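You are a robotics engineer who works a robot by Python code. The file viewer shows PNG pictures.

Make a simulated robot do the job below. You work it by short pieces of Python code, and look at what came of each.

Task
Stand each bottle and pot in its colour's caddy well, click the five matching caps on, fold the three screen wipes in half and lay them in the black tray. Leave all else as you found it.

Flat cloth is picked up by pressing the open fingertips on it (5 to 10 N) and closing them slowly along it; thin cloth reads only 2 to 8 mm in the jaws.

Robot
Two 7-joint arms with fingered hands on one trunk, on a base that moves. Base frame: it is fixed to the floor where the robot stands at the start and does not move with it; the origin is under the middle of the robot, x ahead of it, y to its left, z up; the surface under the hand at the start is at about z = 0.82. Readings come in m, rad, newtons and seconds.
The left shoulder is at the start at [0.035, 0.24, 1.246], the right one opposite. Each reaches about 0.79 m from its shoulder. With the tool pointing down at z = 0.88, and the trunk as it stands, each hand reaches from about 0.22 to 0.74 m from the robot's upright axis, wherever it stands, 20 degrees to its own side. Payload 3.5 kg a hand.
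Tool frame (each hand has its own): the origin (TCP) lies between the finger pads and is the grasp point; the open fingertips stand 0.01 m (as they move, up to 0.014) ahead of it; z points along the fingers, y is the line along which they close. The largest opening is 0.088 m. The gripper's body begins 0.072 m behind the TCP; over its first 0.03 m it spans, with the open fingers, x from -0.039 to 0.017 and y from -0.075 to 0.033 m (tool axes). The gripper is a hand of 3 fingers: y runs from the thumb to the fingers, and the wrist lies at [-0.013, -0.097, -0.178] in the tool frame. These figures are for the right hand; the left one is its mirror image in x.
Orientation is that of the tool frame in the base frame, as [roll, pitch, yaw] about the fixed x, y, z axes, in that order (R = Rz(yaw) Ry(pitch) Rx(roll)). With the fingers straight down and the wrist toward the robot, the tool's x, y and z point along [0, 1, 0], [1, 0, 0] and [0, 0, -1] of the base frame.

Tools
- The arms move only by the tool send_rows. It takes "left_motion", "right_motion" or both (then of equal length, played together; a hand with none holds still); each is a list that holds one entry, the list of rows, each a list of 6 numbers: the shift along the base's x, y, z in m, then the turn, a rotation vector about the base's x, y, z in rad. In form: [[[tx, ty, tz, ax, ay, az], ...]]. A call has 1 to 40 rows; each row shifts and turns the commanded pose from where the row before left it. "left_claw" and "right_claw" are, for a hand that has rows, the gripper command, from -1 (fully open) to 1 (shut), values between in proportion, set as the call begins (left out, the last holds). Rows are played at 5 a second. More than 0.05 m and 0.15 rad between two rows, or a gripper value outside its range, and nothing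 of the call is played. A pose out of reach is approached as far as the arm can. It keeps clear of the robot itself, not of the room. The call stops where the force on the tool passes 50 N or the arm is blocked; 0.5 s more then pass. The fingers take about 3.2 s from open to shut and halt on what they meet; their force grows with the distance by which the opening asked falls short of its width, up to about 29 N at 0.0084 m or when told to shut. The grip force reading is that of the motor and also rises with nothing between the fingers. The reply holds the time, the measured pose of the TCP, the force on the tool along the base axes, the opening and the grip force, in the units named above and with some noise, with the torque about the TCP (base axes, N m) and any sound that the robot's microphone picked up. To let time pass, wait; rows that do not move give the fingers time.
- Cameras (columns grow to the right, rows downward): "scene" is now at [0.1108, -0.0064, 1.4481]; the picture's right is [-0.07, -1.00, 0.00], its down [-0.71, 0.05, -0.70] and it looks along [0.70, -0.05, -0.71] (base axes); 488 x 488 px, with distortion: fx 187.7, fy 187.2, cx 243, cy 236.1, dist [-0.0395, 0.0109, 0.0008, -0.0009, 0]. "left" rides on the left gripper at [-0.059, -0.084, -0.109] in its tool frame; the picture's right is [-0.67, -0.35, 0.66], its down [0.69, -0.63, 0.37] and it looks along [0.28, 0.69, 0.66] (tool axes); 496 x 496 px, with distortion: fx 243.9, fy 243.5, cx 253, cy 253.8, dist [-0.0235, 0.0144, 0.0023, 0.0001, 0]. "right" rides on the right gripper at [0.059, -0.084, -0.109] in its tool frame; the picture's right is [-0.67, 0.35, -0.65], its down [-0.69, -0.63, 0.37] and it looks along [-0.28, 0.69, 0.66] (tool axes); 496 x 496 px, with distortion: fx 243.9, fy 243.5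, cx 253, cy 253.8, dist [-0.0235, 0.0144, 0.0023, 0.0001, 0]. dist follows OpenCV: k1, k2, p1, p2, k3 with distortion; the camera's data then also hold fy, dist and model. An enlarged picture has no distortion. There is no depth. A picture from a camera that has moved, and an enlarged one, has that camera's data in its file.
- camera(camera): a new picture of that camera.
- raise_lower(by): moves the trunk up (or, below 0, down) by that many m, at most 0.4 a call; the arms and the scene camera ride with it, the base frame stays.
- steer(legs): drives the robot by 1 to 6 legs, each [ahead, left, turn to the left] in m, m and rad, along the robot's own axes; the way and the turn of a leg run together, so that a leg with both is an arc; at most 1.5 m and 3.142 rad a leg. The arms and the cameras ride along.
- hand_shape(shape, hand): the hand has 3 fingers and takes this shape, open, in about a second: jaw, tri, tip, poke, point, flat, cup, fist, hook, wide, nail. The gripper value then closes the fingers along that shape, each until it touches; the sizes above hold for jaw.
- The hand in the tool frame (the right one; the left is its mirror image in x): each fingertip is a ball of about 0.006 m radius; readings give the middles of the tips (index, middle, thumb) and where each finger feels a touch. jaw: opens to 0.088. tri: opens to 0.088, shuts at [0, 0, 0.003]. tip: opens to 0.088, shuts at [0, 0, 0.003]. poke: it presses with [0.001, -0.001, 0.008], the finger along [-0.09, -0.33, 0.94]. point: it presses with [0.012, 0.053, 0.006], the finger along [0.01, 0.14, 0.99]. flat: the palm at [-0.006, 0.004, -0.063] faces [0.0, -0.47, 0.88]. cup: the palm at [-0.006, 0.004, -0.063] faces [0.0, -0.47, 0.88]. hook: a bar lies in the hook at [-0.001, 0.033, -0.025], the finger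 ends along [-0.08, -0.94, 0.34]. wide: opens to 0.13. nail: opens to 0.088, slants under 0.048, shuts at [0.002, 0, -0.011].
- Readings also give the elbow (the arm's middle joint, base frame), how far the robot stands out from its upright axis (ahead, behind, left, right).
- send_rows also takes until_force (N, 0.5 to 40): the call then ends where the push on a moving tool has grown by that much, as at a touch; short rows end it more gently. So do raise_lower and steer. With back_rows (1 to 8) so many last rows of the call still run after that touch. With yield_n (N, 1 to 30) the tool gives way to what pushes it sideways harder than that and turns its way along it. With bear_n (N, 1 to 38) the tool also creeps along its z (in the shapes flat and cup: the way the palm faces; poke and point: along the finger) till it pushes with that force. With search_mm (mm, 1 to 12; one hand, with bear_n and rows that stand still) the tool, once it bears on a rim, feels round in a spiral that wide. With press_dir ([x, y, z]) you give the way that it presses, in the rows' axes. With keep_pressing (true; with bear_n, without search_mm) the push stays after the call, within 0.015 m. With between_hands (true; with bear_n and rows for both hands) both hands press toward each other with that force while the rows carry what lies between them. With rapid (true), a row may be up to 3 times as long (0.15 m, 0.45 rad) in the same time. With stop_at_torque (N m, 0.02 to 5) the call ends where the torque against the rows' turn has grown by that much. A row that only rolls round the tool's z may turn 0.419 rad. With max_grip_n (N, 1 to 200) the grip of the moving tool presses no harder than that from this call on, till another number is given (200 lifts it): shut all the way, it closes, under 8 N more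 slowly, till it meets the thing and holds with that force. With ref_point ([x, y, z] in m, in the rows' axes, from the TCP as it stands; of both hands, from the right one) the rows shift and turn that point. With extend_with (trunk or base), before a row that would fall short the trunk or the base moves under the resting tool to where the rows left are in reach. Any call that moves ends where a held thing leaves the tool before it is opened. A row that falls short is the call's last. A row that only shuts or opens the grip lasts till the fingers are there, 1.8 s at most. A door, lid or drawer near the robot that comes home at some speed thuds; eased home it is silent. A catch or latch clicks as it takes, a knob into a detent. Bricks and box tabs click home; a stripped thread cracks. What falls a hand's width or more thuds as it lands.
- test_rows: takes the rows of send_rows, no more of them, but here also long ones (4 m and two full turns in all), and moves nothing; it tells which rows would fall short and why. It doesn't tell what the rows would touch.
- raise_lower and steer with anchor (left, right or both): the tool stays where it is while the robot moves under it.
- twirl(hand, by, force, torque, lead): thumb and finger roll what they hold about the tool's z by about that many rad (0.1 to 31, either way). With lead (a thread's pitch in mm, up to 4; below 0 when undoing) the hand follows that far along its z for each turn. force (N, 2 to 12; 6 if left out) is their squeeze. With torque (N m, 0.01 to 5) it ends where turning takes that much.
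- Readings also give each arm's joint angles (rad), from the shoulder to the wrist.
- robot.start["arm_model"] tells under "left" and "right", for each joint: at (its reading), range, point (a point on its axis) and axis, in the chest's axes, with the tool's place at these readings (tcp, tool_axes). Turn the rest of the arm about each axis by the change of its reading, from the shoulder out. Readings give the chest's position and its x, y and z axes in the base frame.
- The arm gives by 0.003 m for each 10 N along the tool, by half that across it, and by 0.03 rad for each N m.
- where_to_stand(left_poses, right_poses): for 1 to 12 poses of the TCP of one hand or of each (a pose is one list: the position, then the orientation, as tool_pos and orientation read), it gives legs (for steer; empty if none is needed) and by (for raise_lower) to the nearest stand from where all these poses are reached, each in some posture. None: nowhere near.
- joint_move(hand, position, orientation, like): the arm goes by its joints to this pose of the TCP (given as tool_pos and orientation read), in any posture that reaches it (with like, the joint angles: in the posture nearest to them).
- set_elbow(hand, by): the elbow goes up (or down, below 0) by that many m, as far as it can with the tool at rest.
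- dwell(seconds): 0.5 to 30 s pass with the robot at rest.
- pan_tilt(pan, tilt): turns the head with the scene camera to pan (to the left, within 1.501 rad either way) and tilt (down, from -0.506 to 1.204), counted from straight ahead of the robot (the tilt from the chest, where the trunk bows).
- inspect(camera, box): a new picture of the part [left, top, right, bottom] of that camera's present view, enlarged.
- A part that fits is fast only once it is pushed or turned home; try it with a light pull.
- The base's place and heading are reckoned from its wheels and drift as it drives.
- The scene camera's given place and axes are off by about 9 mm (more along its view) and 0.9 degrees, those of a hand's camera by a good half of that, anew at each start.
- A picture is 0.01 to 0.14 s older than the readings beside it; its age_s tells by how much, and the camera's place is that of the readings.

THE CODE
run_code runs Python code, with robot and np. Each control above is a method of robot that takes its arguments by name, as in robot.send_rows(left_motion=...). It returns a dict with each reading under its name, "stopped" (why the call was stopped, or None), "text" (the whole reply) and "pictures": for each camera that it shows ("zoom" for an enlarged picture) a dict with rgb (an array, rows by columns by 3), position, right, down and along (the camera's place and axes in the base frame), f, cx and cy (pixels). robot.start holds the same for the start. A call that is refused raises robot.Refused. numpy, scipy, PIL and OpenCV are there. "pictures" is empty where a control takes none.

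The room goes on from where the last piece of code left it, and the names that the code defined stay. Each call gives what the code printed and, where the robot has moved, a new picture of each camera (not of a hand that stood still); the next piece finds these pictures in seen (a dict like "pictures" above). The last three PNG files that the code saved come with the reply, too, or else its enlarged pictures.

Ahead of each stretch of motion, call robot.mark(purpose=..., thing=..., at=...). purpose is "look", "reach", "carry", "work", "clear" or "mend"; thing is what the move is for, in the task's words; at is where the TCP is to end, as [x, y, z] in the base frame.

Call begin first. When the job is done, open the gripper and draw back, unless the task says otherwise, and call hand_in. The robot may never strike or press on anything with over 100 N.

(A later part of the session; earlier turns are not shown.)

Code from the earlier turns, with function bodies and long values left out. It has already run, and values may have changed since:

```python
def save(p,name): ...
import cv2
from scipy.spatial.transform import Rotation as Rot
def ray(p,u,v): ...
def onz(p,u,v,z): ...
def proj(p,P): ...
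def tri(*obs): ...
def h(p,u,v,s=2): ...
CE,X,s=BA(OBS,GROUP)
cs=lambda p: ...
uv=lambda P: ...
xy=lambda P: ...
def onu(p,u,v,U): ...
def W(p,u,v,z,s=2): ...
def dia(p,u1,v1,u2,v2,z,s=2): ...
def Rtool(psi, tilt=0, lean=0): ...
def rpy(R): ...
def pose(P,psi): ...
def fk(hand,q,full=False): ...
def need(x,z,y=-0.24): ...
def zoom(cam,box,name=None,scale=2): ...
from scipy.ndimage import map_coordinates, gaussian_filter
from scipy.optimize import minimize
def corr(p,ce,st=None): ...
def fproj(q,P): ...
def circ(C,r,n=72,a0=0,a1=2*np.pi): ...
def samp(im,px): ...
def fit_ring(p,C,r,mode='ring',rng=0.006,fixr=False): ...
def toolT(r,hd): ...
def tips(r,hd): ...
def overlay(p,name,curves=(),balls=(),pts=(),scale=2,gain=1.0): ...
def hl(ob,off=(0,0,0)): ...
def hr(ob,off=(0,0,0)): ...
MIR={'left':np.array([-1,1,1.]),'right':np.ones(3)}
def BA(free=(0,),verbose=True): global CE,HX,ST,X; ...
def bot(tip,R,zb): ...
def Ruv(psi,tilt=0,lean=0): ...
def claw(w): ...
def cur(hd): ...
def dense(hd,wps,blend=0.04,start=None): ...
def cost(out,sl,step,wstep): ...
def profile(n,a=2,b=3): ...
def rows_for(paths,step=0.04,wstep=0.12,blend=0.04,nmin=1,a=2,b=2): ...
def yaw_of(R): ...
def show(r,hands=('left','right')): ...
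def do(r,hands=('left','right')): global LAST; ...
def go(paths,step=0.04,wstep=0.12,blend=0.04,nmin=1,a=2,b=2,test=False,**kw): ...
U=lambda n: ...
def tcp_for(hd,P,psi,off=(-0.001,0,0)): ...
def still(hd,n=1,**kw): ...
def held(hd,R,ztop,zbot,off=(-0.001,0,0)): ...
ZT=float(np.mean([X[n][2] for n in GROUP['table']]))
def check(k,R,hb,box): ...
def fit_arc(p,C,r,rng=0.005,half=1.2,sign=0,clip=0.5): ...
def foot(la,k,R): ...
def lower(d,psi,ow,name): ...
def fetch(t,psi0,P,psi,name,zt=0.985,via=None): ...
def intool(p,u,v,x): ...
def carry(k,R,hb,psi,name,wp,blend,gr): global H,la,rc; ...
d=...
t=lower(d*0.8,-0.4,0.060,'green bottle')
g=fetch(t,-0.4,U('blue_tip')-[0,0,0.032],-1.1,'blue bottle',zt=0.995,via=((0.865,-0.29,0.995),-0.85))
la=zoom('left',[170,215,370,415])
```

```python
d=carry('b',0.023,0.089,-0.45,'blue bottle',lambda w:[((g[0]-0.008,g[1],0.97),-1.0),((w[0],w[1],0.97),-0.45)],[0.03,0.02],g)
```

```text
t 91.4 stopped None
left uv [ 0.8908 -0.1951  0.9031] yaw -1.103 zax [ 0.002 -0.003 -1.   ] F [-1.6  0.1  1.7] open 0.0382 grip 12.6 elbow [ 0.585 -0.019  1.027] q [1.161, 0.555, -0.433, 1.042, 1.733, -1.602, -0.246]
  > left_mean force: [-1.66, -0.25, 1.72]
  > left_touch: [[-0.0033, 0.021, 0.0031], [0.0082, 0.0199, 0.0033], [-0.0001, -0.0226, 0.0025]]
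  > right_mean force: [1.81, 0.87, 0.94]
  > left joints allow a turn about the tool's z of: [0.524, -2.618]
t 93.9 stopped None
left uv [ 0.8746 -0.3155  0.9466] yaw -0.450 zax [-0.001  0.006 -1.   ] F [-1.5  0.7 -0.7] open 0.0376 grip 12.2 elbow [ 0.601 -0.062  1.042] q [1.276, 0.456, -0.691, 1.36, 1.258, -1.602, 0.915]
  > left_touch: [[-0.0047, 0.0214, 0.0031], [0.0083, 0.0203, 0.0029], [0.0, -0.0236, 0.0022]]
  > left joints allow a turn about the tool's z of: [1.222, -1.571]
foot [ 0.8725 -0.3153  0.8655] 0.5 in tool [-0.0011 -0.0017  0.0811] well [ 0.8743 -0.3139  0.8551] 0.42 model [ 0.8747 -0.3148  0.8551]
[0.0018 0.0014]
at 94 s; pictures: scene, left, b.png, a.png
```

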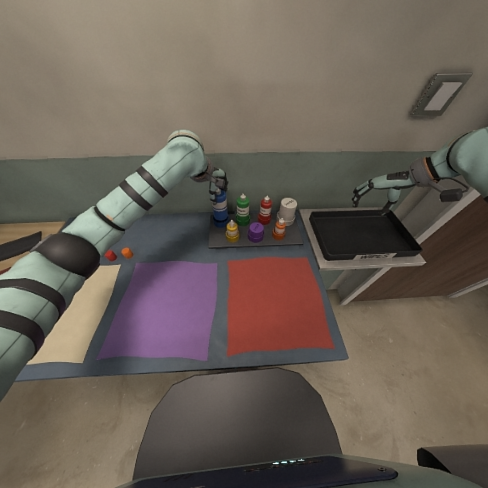

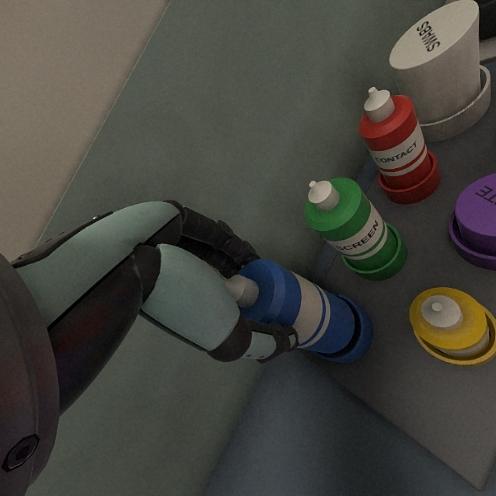

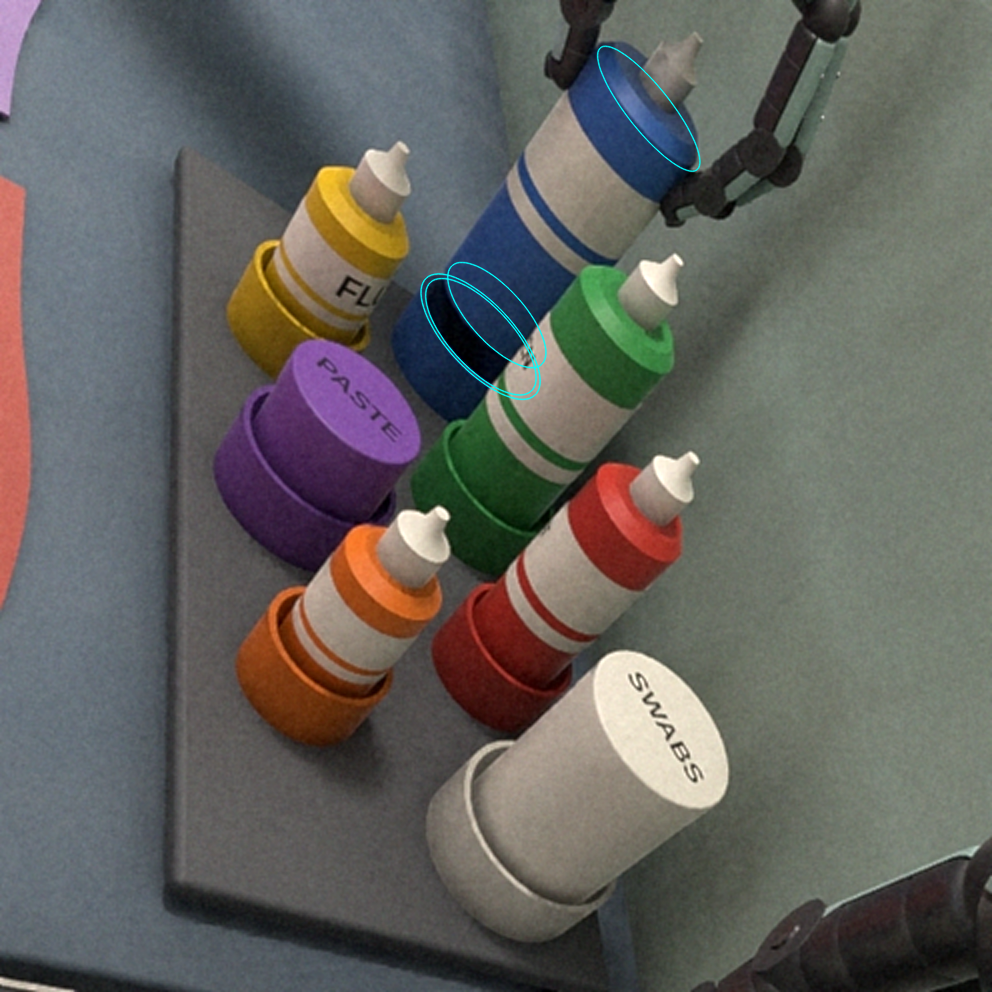

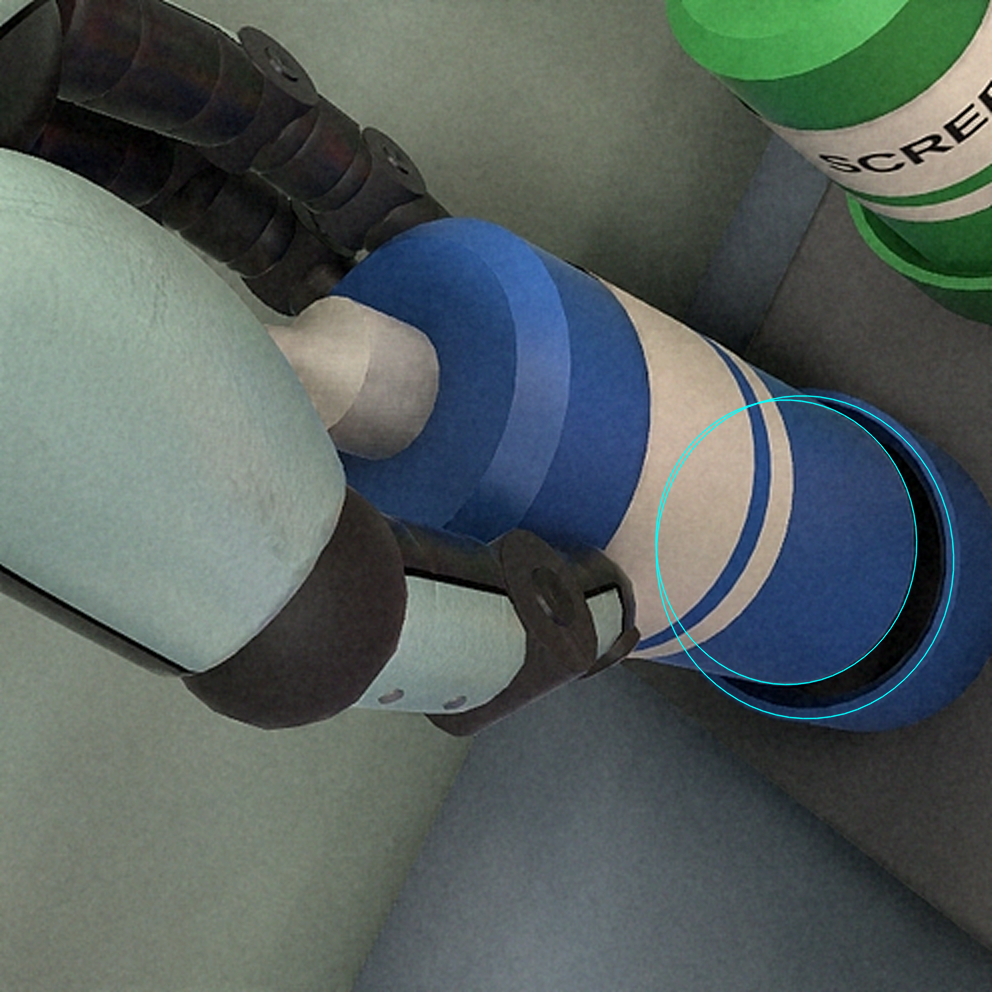

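```python
t=lower(d*0.8,-0.45,0.053,'blue bottle')
OFF=(0.0005,-0.001,0)
g=tcp_for('left',U('ocap')-[0,0,0.004],-0.4,OFF)
robot.mark(purpose='reach',thing='orange cap',at=xy(g).tolist())
go({'left':[((t[0],t[1],0.99),-0.45),((0.80,-0.12,0.97),-0.4),((g[0],g[1],0.90),-0.4),(g,-0.4)]},blend=[0.03,0.1,0.03],b=4,step=0.045)
capc=lambda T:[circ(T,0.011),circ(np.array(T)-[0,0,0.0267],0.0122)]
la=zoom('left',[190,225,350,385]); overlay(la,'a',capc(X['ocap']),gain=1.6)
sb=zoom('scene',[205,175,305,275],'b'); rc=zoom('right',[165,40,285,220],'c')
```

```text
t 96.3 stopped stopped in row 9 (left hand): the force on the tool changed by as much as was asked; the commanded pose now lies on the row's line, as far along as the tool got
left uv [ 0.8768 -0.3144  0.9145] yaw -0.450 zax [-0.002 -0.001 -1.   ] F [-1.  -1.3  0.2] open 0.038 grip 11.6 elbow [ 0.595 -0.062  1.026] q [1.225, 0.442, -0.707, 1.332, 1.197, -1.517, 0.867]
  > left_touch: [[-0.0049, 0.02, 0.0028], [0.0076, 0.0196, 0.0031], [-0.0006, -0.0236, 0.0019]]
  > left joints allow a turn about the tool's z of: [1.222, -1.571]
  > stopped in row 9 (left hand): the force on the tool changed by as much as was asked; the commanded pose now lies on the row's line, as far along as the tool got
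bottom z 0.8334046647999079
t 97.5 stopped None
left uv [ 0.8768 -0.3144  0.9143] yaw -0.452 zax [-0.002 -0.001 -1.   ] F [-0.7 -1.2 -0.6] open 0.0521 grip 0.2 elbow [ 0.595 -0.062  1.026] q [1.225, 0.442, -0.707, 1.332, 1.196, -1.517, 0.867]
  > left_mean force: [-0.66, -1.44, -0.03]
  > right_mean force: [0.28, 0.25, -0.42]
  > left joints allow a turn about the tool's z of: [1.222, -1.571]
t 101.2 stopped None
left uv [ 0.7588 -0.0247  0.845 ] yaw -0.398 zax [ 0.005 -0.004 -1.   ] F [-1.2 -1.   0.4] open 0.0521 grip 0.0 elbow [0.408 0.135 0.981] q [0.44, 1.009, -0.234, 1.843, 1.379, -1.321, 0.468]
  > left joints allow a turn about the tool's z of: [4.363, -1.571]
at 101 s; pictures: scene, left, a.png, b.png, c.png
```

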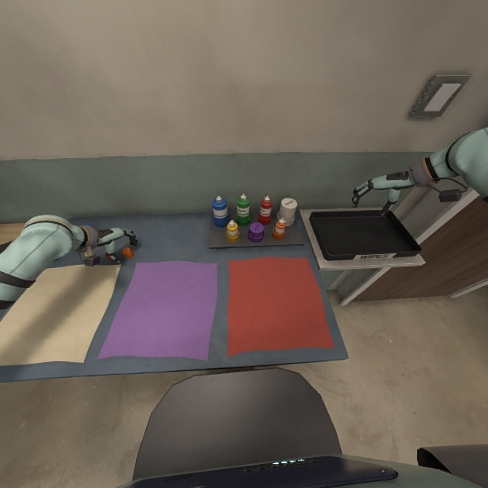

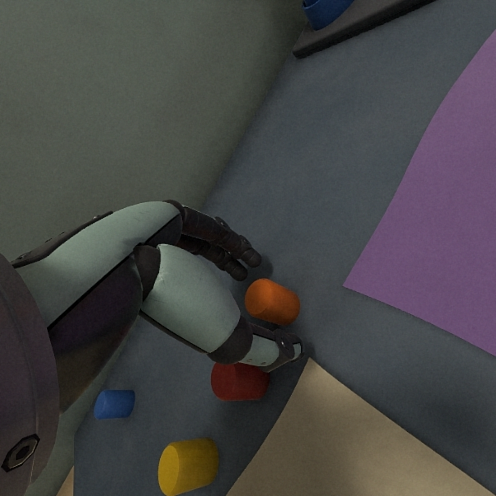

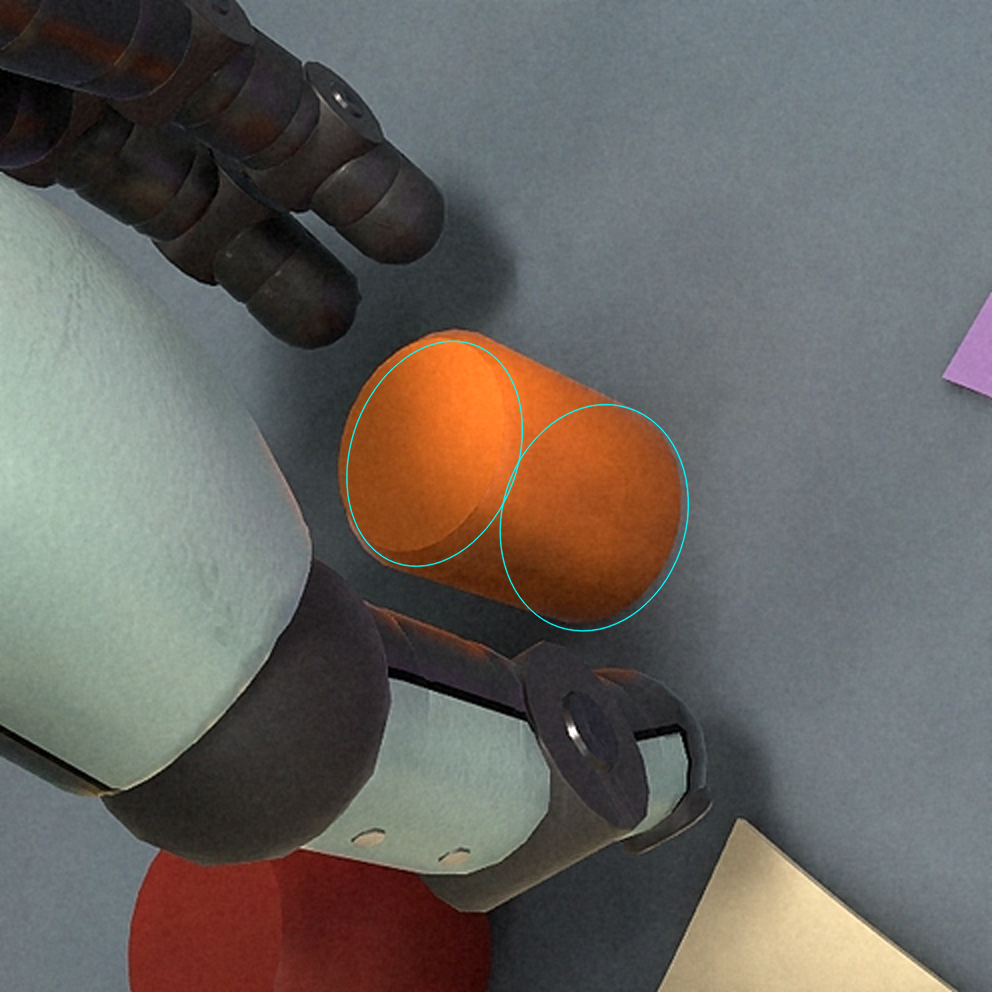

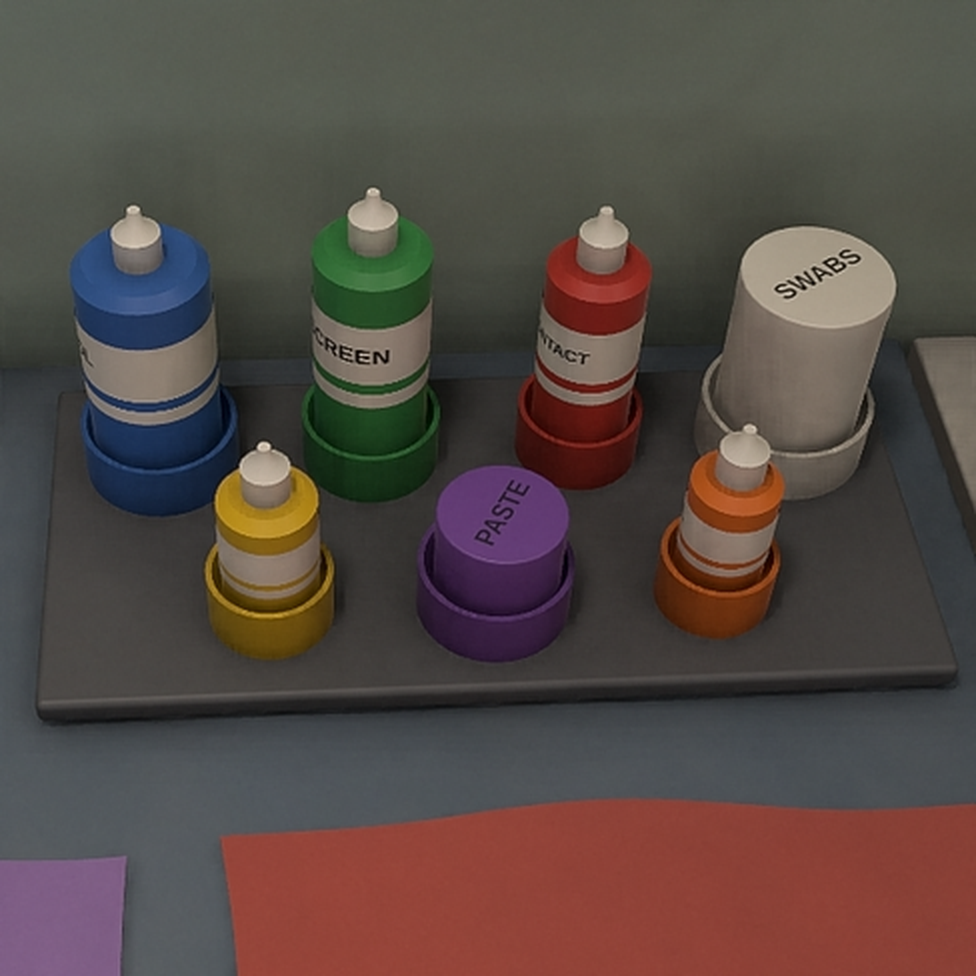

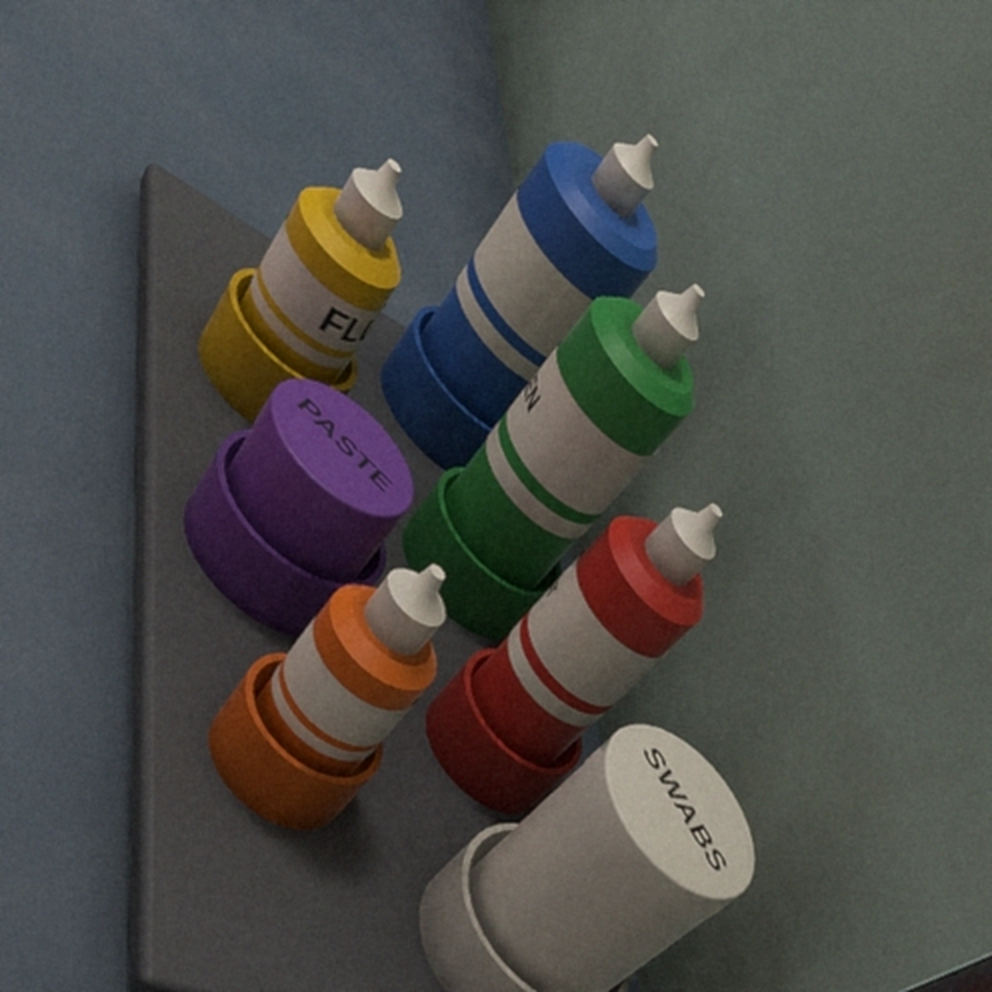

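```python
NZ={}
for k,(a,b) in dict(b=((133,209),(652,139)),g=((373,191),(699,289)),r=((606,210),(716,508)),y=((264,446),(394,164)),o=((750,428),(437,571))).items():
    Pp,e=tri(h(cs(sb),*a),h(cs(rc),*b)); NZ[k]=Pp; print(k,uv(Pp),e,uv(Pp)-U(k+'well'))
r=still('left',1,left_claw=claw(0.004),max_grip_n=22); print(r['left_fingertips']); assert 0.01<r['left_opening']<0.026
HC=uv(cur('left')[0])[2]-ZT
psi=-1.0
w=tcp_for('left',uv(NZ['o'])+[0,0,HC+0.006],psi,(0.0005,-0.001,0))
robot.mark(purpose='carry',thing='orange cap',at=xy(w-[0,0,0.026]).tolist())
go({'left':[((g[0],g[1]-0.01,0.94),-0.4),((0.76,-0.27,0.985),-0.7),((w[0],w[1],0.985),psi),(w,psi)]},blend=[0.05,0.12,0.03],b=3,step=0.045)
def capheld(hc,off=(0.0005,-0.001,0)):
    P,Rm=cur('left'); o=np.array(off)*MIR['left']; return [P+circ(o+[0,0,hc-0.0267],0.0105)@Rm.T,P+circ(o+[0,0,hc],0.0122)@Rm.T]
neck=lambda T:[circ(T,0.0018),circ(T-[0,0,0.009],0.0083)]
la=zoom('left',[210,240,340,370]); rc=zoom('right',[195,105,285,195]); sa=zoom('scene',[250,180,315,245])
for p,n in ((la,'a'),(rc,'b'),(sa,'c')): overlay(p,n,capheld(HC)+neck(NZ['o']),gain=1.5)
```

```text
b [ 0.8749 -0.3138  0.9479] [0.0001, 0.0001] [0.0002 0.0011 0.0928]
g [ 0.8729 -0.3902  0.9529] [0.0001, 0.0001] [-0.0006  0.0006  0.0975]
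r [ 0.8716 -0.4659  0.9429] [0.0002, 0.0002] [-0.0009  0.0007  0.0876]
y [ 0.8013 -0.3517  0.9129] [0.0001, 0.0001] [-0.0003  0.      0.0579]
o [ 0.7995 -0.5036  0.9129] [0.0003, 0.0003] [ 0.0007 -0.0001  0.0577]
t 103.5 stopped None
left uv [ 0.7587 -0.0247  0.8449] yaw -0.396 zax [ 0.005 -0.004 -1.   ] F [-1.1 -1.   0.4] open 0.0133 grip 15.7 elbow [0.408 0.135 0.981] q [0.44, 1.009, -0.234, 1.845, 1.379, -1.319, 0.468]
  > left_mean force: [-0.99, -1.22, 0.42]
  > left_touch: [[-0.0044, 0.0092, 0.0025], [0.0092, 0.0096, 0.0035], [0.0004, -0.0117, 0.0018]]
  > right_mean force: [0.57, 0.09, -0.07]
  > left joints allow a turn about the tool's z of: [4.363, -1.571]
[[-0.0046, 0.0116, 0.0028], [0.0096, 0.0136, 0.0037], [-0.0012, -0.0152, 0.0021]]
t 108.0 stopped None
left uv [ 0.8004 -0.5035  0.9411] yaw -0.998 zax [ 0.002  0.003 -1.   ] F [-0.8 -1.5  1.4] open 0.0139 grip 15.4 elbow [ 0.602 -0.18   1.055] q [1.428, 0.099, -0.778, 1.114, 1.351, -1.443, 0.499]
  > left_touch: [[-0.0021, 0.0094, 0.0038], [0.0093, 0.0087, 0.0027], [0.0012, -0.0117, 0.0024]]
  > left joints allow a turn about the tool's z of: [0.698, -1.222]
at 108 s; pictures: scene, left, a.png, b.png, c.png
```

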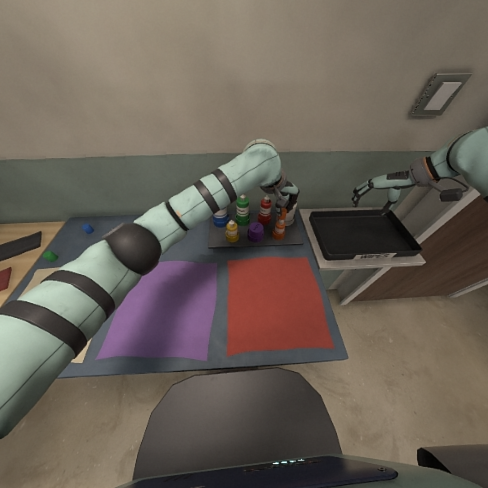

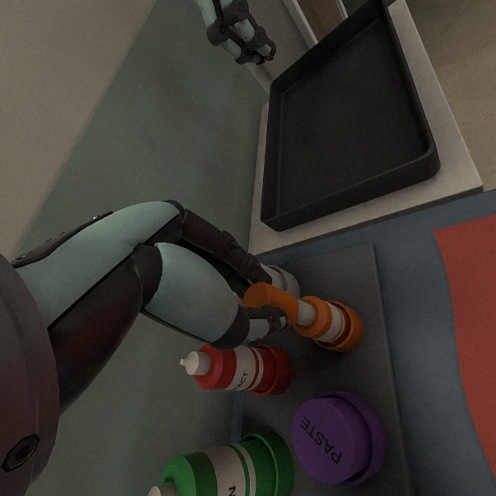

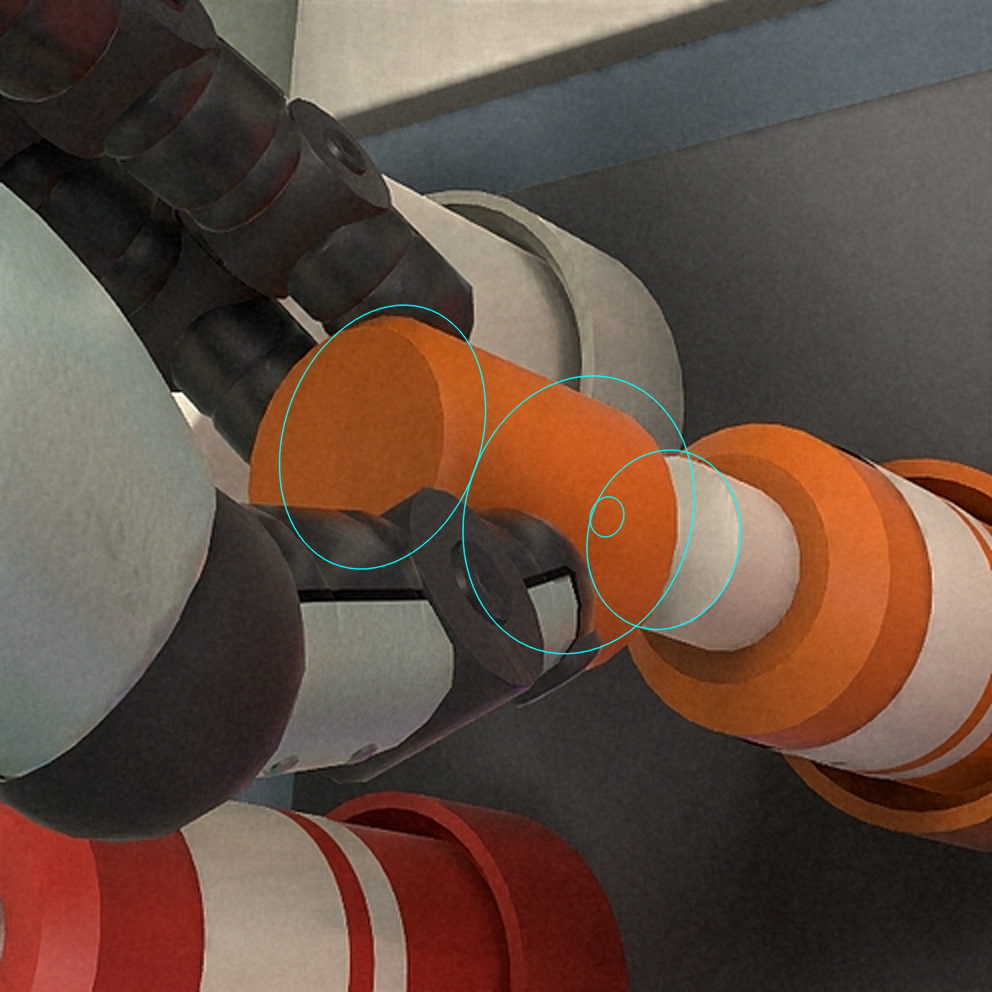

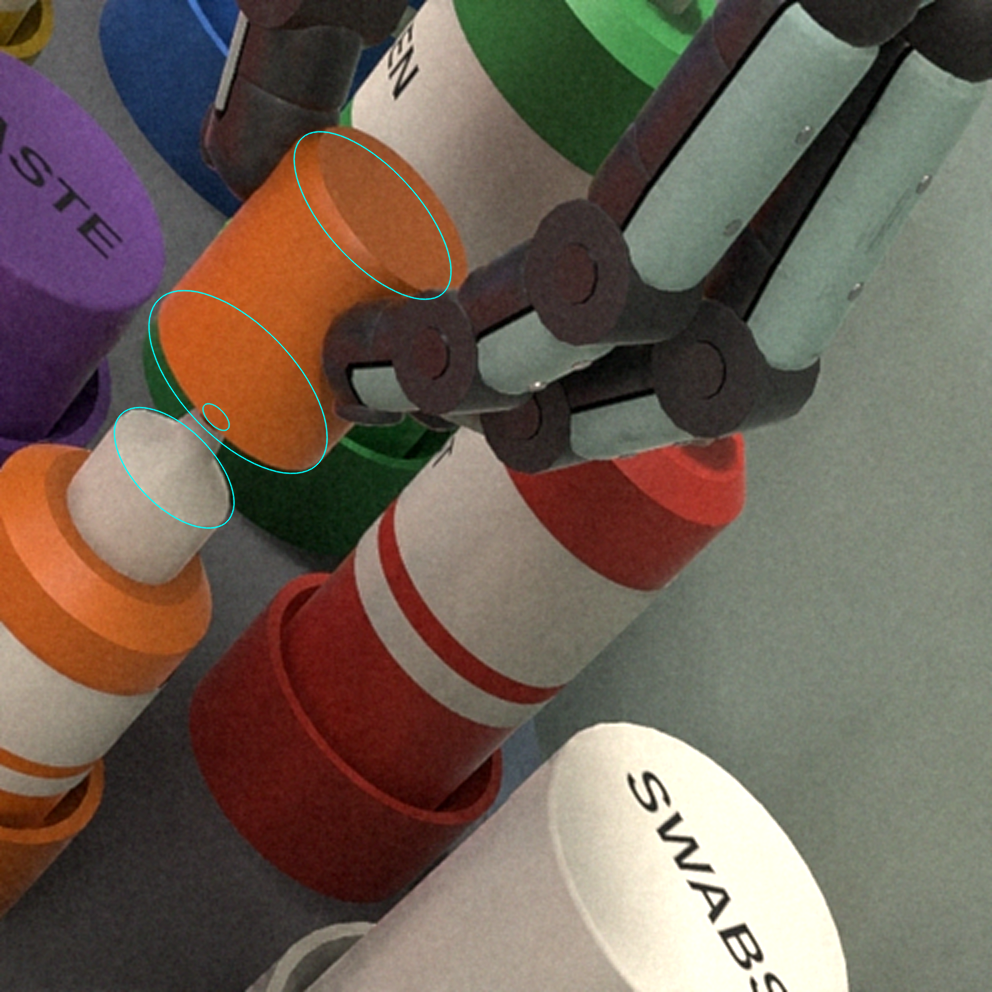

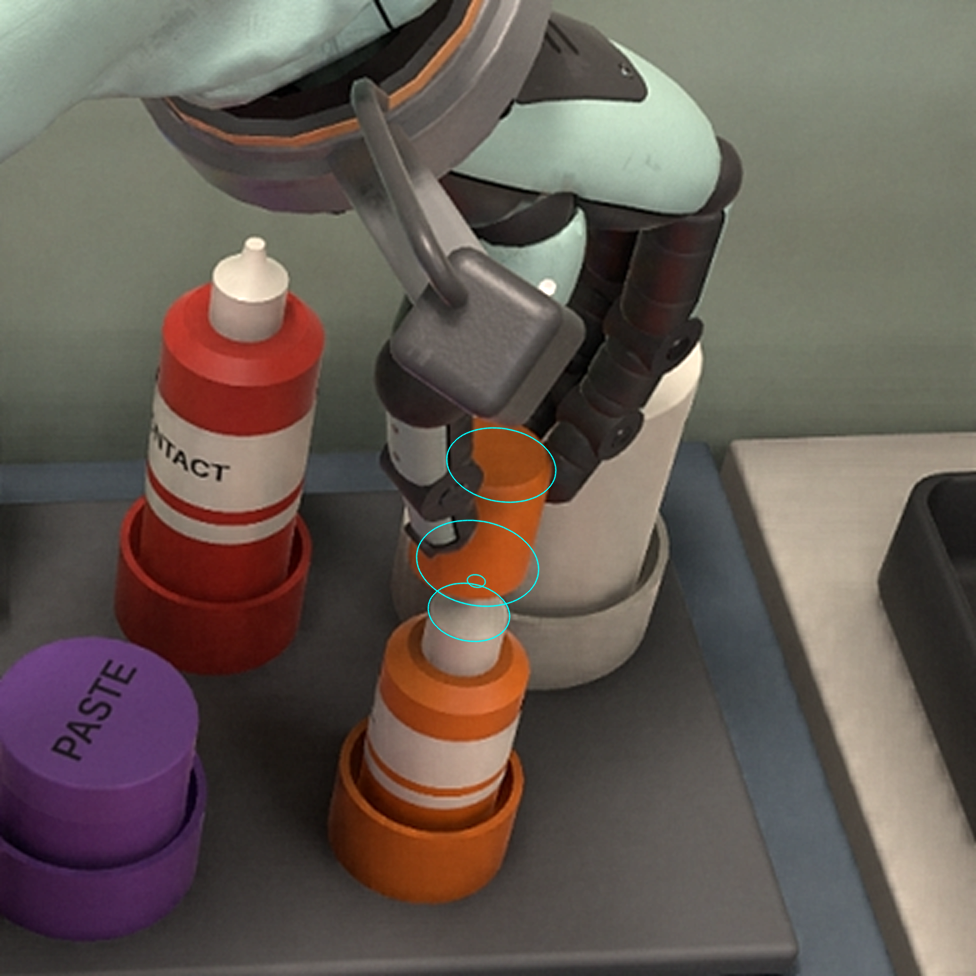

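```python
from scipy.spatial import ConvexHull
HUE=dict(o=(24,12),r=(2,12),y=(46,12),g=(128,30),b=(218,22))
def cmask(p,k,sig):
    hsv=cv2.cvtColor(p['rgb'].astype(np.float32)/255,cv2.COLOR_RGB2HSV); h0,w_=HUE[k]
    dh=np.abs((hsv[...,0]-h0+180)%360-180)
    m=np.clip((w_*1.3-dh)/(w_*0.5),0,1)*np.clip((hsv[...,1]-0.42)/0.2,0,1)*np.clip((hsv[...,2]-0.06)/0.05,0,1)
    return gaussian_filter(m,sig)
RC,HCAP=0.0119,0.0267
def cap_pts(C,ax,rc_=None):
    rc_=rc_ or RC; Rm=Rot.from_rotvec([-ax[1],ax[0],0]).as_matrix()
    return [C+circ((0,0,z),rr,90)@Rm.T for z,rr in ((0,rc_),(HCAP-0.002,rc_),(HCAP,rc_-0.0017))]
def hull_samples(q,pts,n=120):
    px=fproj(q,np.vstack(pts)); hv=px[ConvexHull(px).vertices]; hv=np.vstack([hv,hv[:1]])
    s=np.r_[0,np.cumsum(np.linalg.norm(np.diff(hv,axis=0),axis=1))]; t=np.linspace(0,s[-1],n,endpoint=False)
    f=lambda t:np.stack([np.interp(t%s[-1],s,hv[:,i]) for i in (0,1)],1)
    a=f(t); tg=f(t+1)-f(t-1); tg/=np.linalg.norm(tg,axis=1)[:,None]
    return a,np.stack([tg[:,1],-tg[:,0]],1)
def fit_cap(pics,k,C0,wts=None,ax0=(0,0)):
    qs=[cs(p) for p in pics]; x=np.r_[C0,ax0]; wts=wts or [1]*len(pics)
    sc=np.array([1e-3,1e-3,1e-3,0.05,0.05])
    for mm in (0.0012,0.0006,0.0003):
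        sg=[max(0.7,mm*q['f']/np.linalg.norm(C0-q['position'])) for q in qs]; Ms=[cmask(p,k,s) for p,s in zip(pics,sg)]
        def parts(y):
            pts=cap_pts(y[:3],y[3:5]); out=[]
            for q,M,s in zip(qs,Ms,sg):
                a,n=hull_samples(q,pts); out.append(np.mean(samp(M,a-s*n)-samp(M,a+s*n)))
            return out
        f=lambda z:-np.dot(wts,parts(x+z*sc))
        s=minimize(f,np.zeros(5),method='Nelder-Mead',options=dict(xatol=0.01,fatol=1e-5,initial_simplex=np.vstack([np.zeros(5),np.eye(5)*mm*1000]),maxfev=900)); x=x+s.x*sc
    print('cap fit',uv(x[:3]),'lean',uv(np.r_[x[3:5],0])[:2],np.round(parts(x),2)); return x
def fit_neck(p,T):
    c,sco=fit_arc(p,T-[0,0,0.009],0.008,rng=0.003,half=1.3,clip=0.25); return c
P,Rm=cur('left'); C0=P+Rm@[0.002,-0.001,HC]
xc=fit_cap([la,rc,sa],'o',C0); print('in tool',Rm.T@(xc[:3]-P),HC,'nozzle',uv(NZ['o']))
for p,n in ((la,'a'),(rc,'b'),(sa,'c')):
    c=fit_neck(p,NZ['o']); print(n,'neck',uv(c)); overlay(p,n,cap_pts(xc[:3],xc[3:])+[circ(c,0.008)],gain=1.5)
```

```text
cap fit [ 0.8003 -0.5008  0.9188] lean [ 0.0391 -0.0323] [0.25 0.21 0.27]
in tool [ 0.0013 -0.0024  0.0223] 0.022895335200092015 nozzle [ 0.7995 -0.5036  0.9129]
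a neck [ 0.7992 -0.5031  0.9039]
b neck [ 0.7991 -0.5038  0.9039]
c neck [ 0.7995 -0.5038  0.9039]
at 108 s; pictures: a.png, b.png, c.png
```

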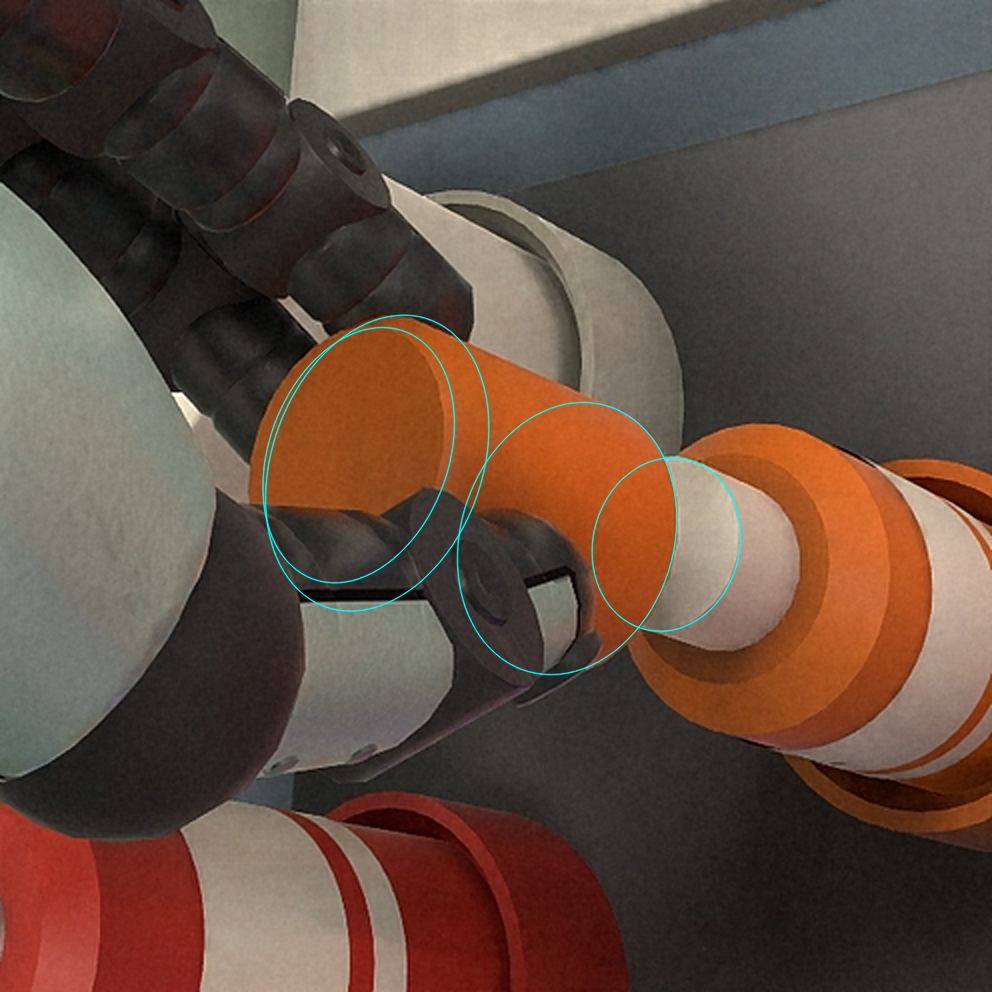

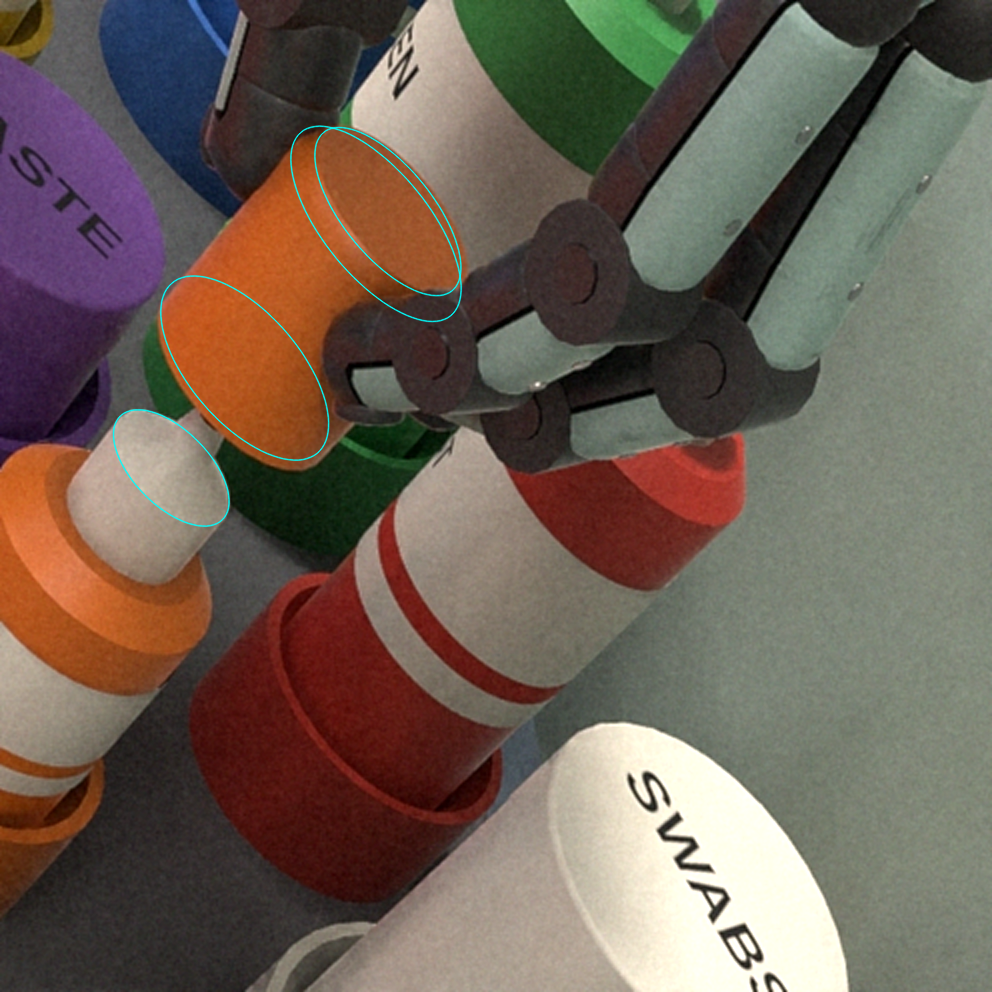

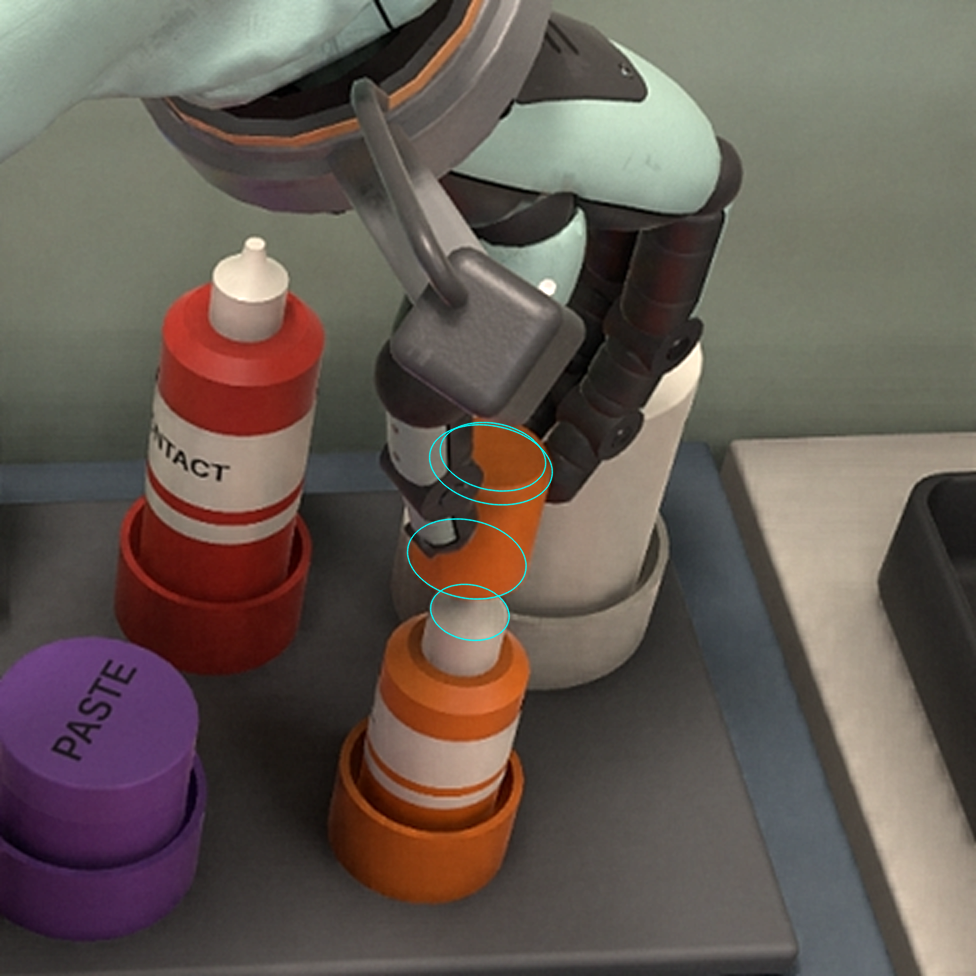

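```python
for HCAP,RC in ((0.0275,0.012),(0.028,0.012),(0.029,0.012),(0.028,0.0123)):
    print(HCAP,RC); xc=fit_cap([la,rc,sa],'o',xc[:3])
HCAP,RC=0.028,0.012; xc=fit_cap([la,rc,sa],'o',xc[:3])
for p,n in ((la,'a'),(rc,'b')): overlay(p,n,cap_pts(xc[:3],xc[3:]),gain=1.5)
```

```text
0.0275 0.012
cap fit [ 0.801 -0.501  0.918] lean [ 0.012  -0.0271] [0.26 0.37 0.33]
0.028 0.012
cap fit [ 0.8011 -0.5011  0.9177] lean [ 0.019  -0.0244] [0.3  0.42 0.33]
0.029 0.012
cap fit [ 0.8012 -0.5012  0.9174] lean [ 0.0135 -0.012 ] [0.39 0.3  0.31]
0.028 0.0123
cap fit [ 0.8015 -0.5011  0.9175] lean [ 0.0168 -0.0137] [0.36 0.38 0.3 ]
cap fit [ 0.8011 -0.5011  0.9177] lean [ 0.0197 -0.0237] [0.3  0.42 0.33]
at 108 s; pictures: a.png, b.png
```

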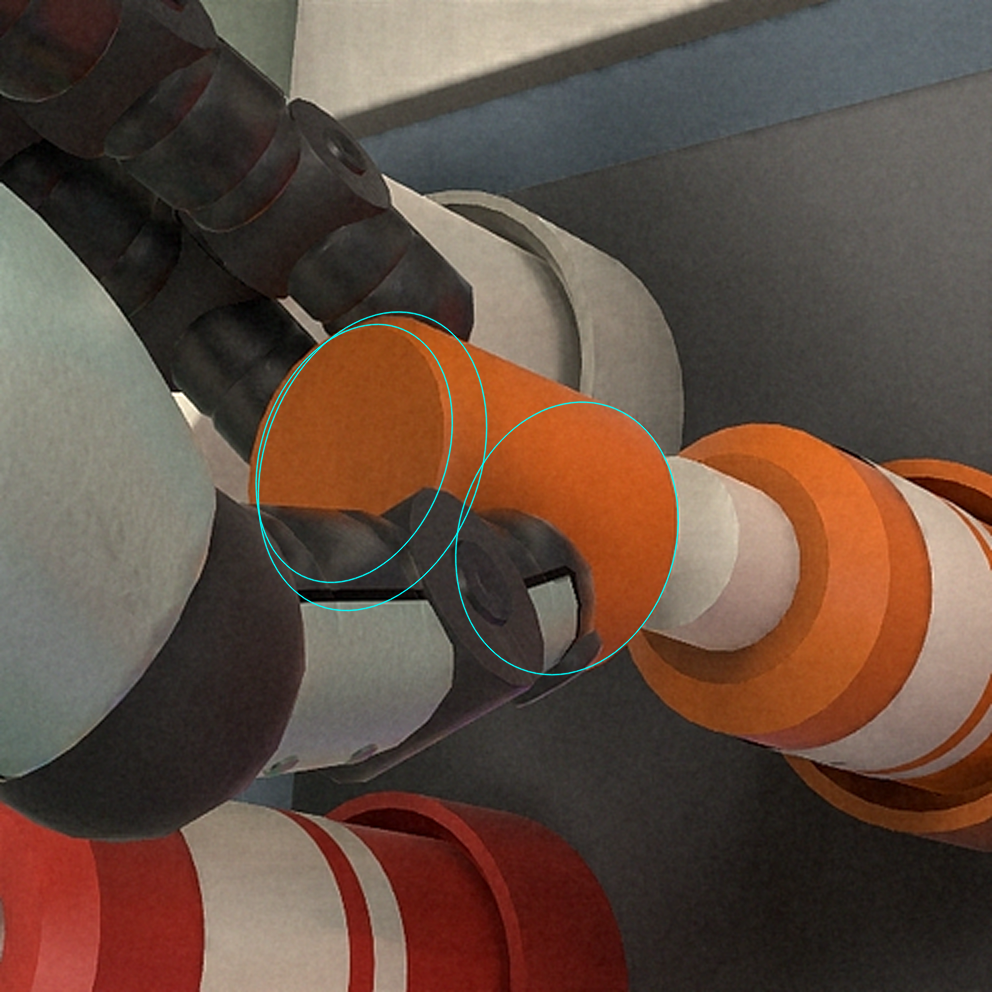

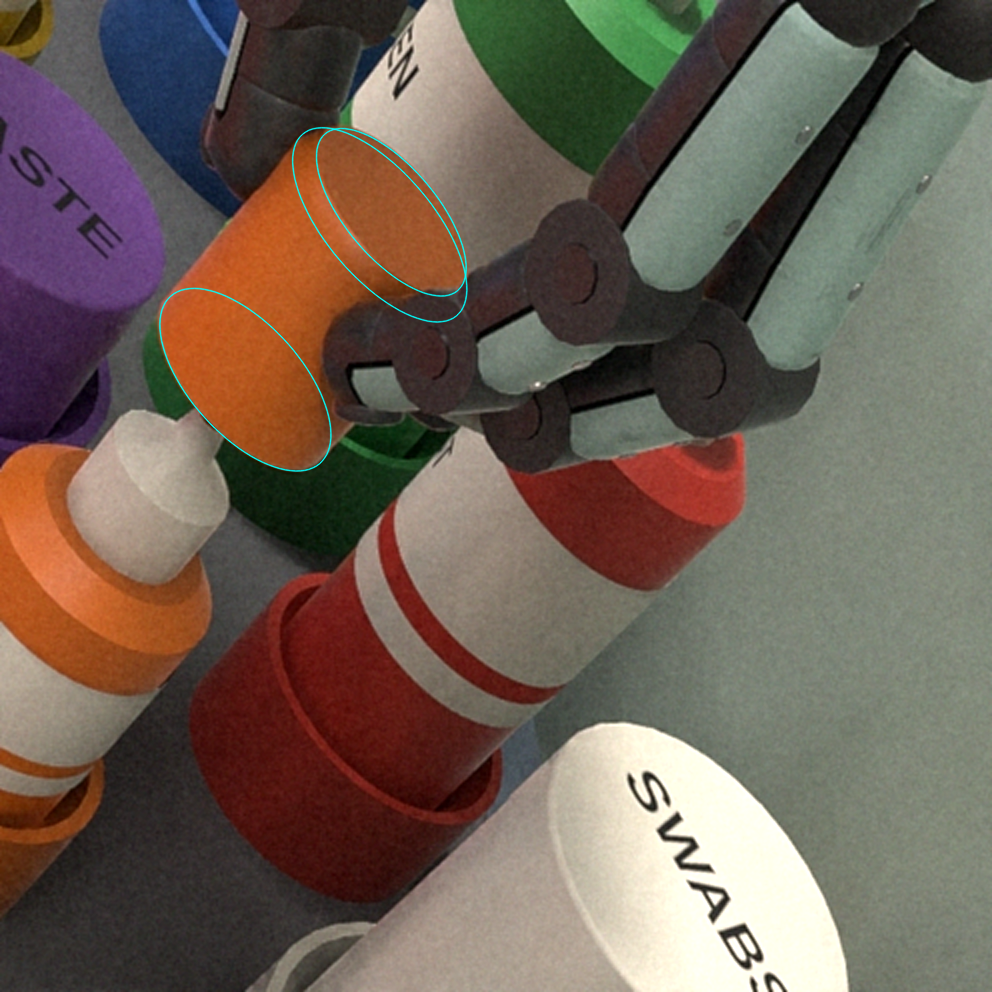

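```python
def seat(xc,N,zend,force=6,frac=0.8):
    P,Rm=cur('left'); dR=Rot.from_rotvec(-frac*np.array([-xc[4],xc[3],0])).as_matrix(); R2=dR@Rm
    rel=dR@(xc[:3]-P); a=uv(np.array([N[0],N[1],xc[2]-0.005])-rel); b=uv(np.array([N[0],N[1],zend])-rel)
    r=go({'left':[(a,R2),(b,R2)]},step=0.004,wstep=0.02,blend=0.002,a=0,b=0,until_force=force)
    P2,Rm2=cur('left'); loc=Rm.T@(xc[:3]-P); print('cap mouth',uv(P2+Rm2@loc),'below tip',N[2]-(P2+Rm2@loc)[2]); return loc
N=xy((0.7993,-0.5036,0.9129))
robot.mark(purpose='work',thing='orange cap',at=xy(w-[0,0,0.026]).tolist())
loc=seat(xc,N,0.889)
la=zoom('left',[210,240,340,370],'a'); rc=zoom('right',[180,120,270,210],'b')
```

```text
Traceback (most recent call last):
  File "code45", line 8, in <module>
    loc=seat(xc,N,0.889)
  File "code45", line 4, in seat
    r=go({'left':[(a,R2),(b,R2)]},step=0.004,wstep=0.02,blend=0.002,a=0,b=0,until_force=force)
  File "code17", line 46, in go
    rows=rows_for(paths,step,wstep,blend,nmin,a,b)
  File "code17", line 30, in rows_for
    s=np.r_[0,np.cumsum(profile(n,a,b))]; s/=s[-1]; res={}
                                          ^^^^^^^^
numpy._core._exceptions._UFuncOutputCastingError: Cannot cast ufunc 'divide' output from dtype('float64') to dtype('int64') with casting rule 'same_kind'
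at 108 s; pictures: none, as the robot has not moved
```

```python
def profile(n,a=2,b=3): return np.array([min(1,(i+1)/(a+1),(n-i)/(b+1)) for i in range(n)],float)
loc=seat(xc,N,0.889)
la=zoom('left',[210,240,340,370],'a'); rc=zoom('right',[180,120,270,210],'b')
```

```text
t 110.4 stopped stopped in row 8 (left hand): the force on the tool changed by as much as was asked; the commanded pose now lies on the row's line, as far along as the tool got
left uv [ 0.7976 -0.5062  0.9171] yaw -0.998 zax [ 0.015 -0.015 -1.   ] F [-2.1 -0.3  2. ] open 0.0135 grip 21.6 elbow [ 0.597 -0.177  1.039] q [1.374, 0.093, -0.801, 1.129, 1.29, -1.375, 0.476]
  > left_touch: [[-0.0013, 0.0084, 0.0012], [0.0087, 0.0096, 0.0031], [0.0017, -0.0127, 0.0021]]
  > left joints allow a turn about the tool's z of: [0.698, -1.222]
  > stopped in row 8 (left hand): the force on the tool changed by as much as was asked; the commanded pose now lies on the row's line, as far along as the tool got
cap mouth [ 0.7986 -0.5042  0.8936] below tip 0.019268343723148562
at 110 s; pictures: scene, left, a.png, b.png
```

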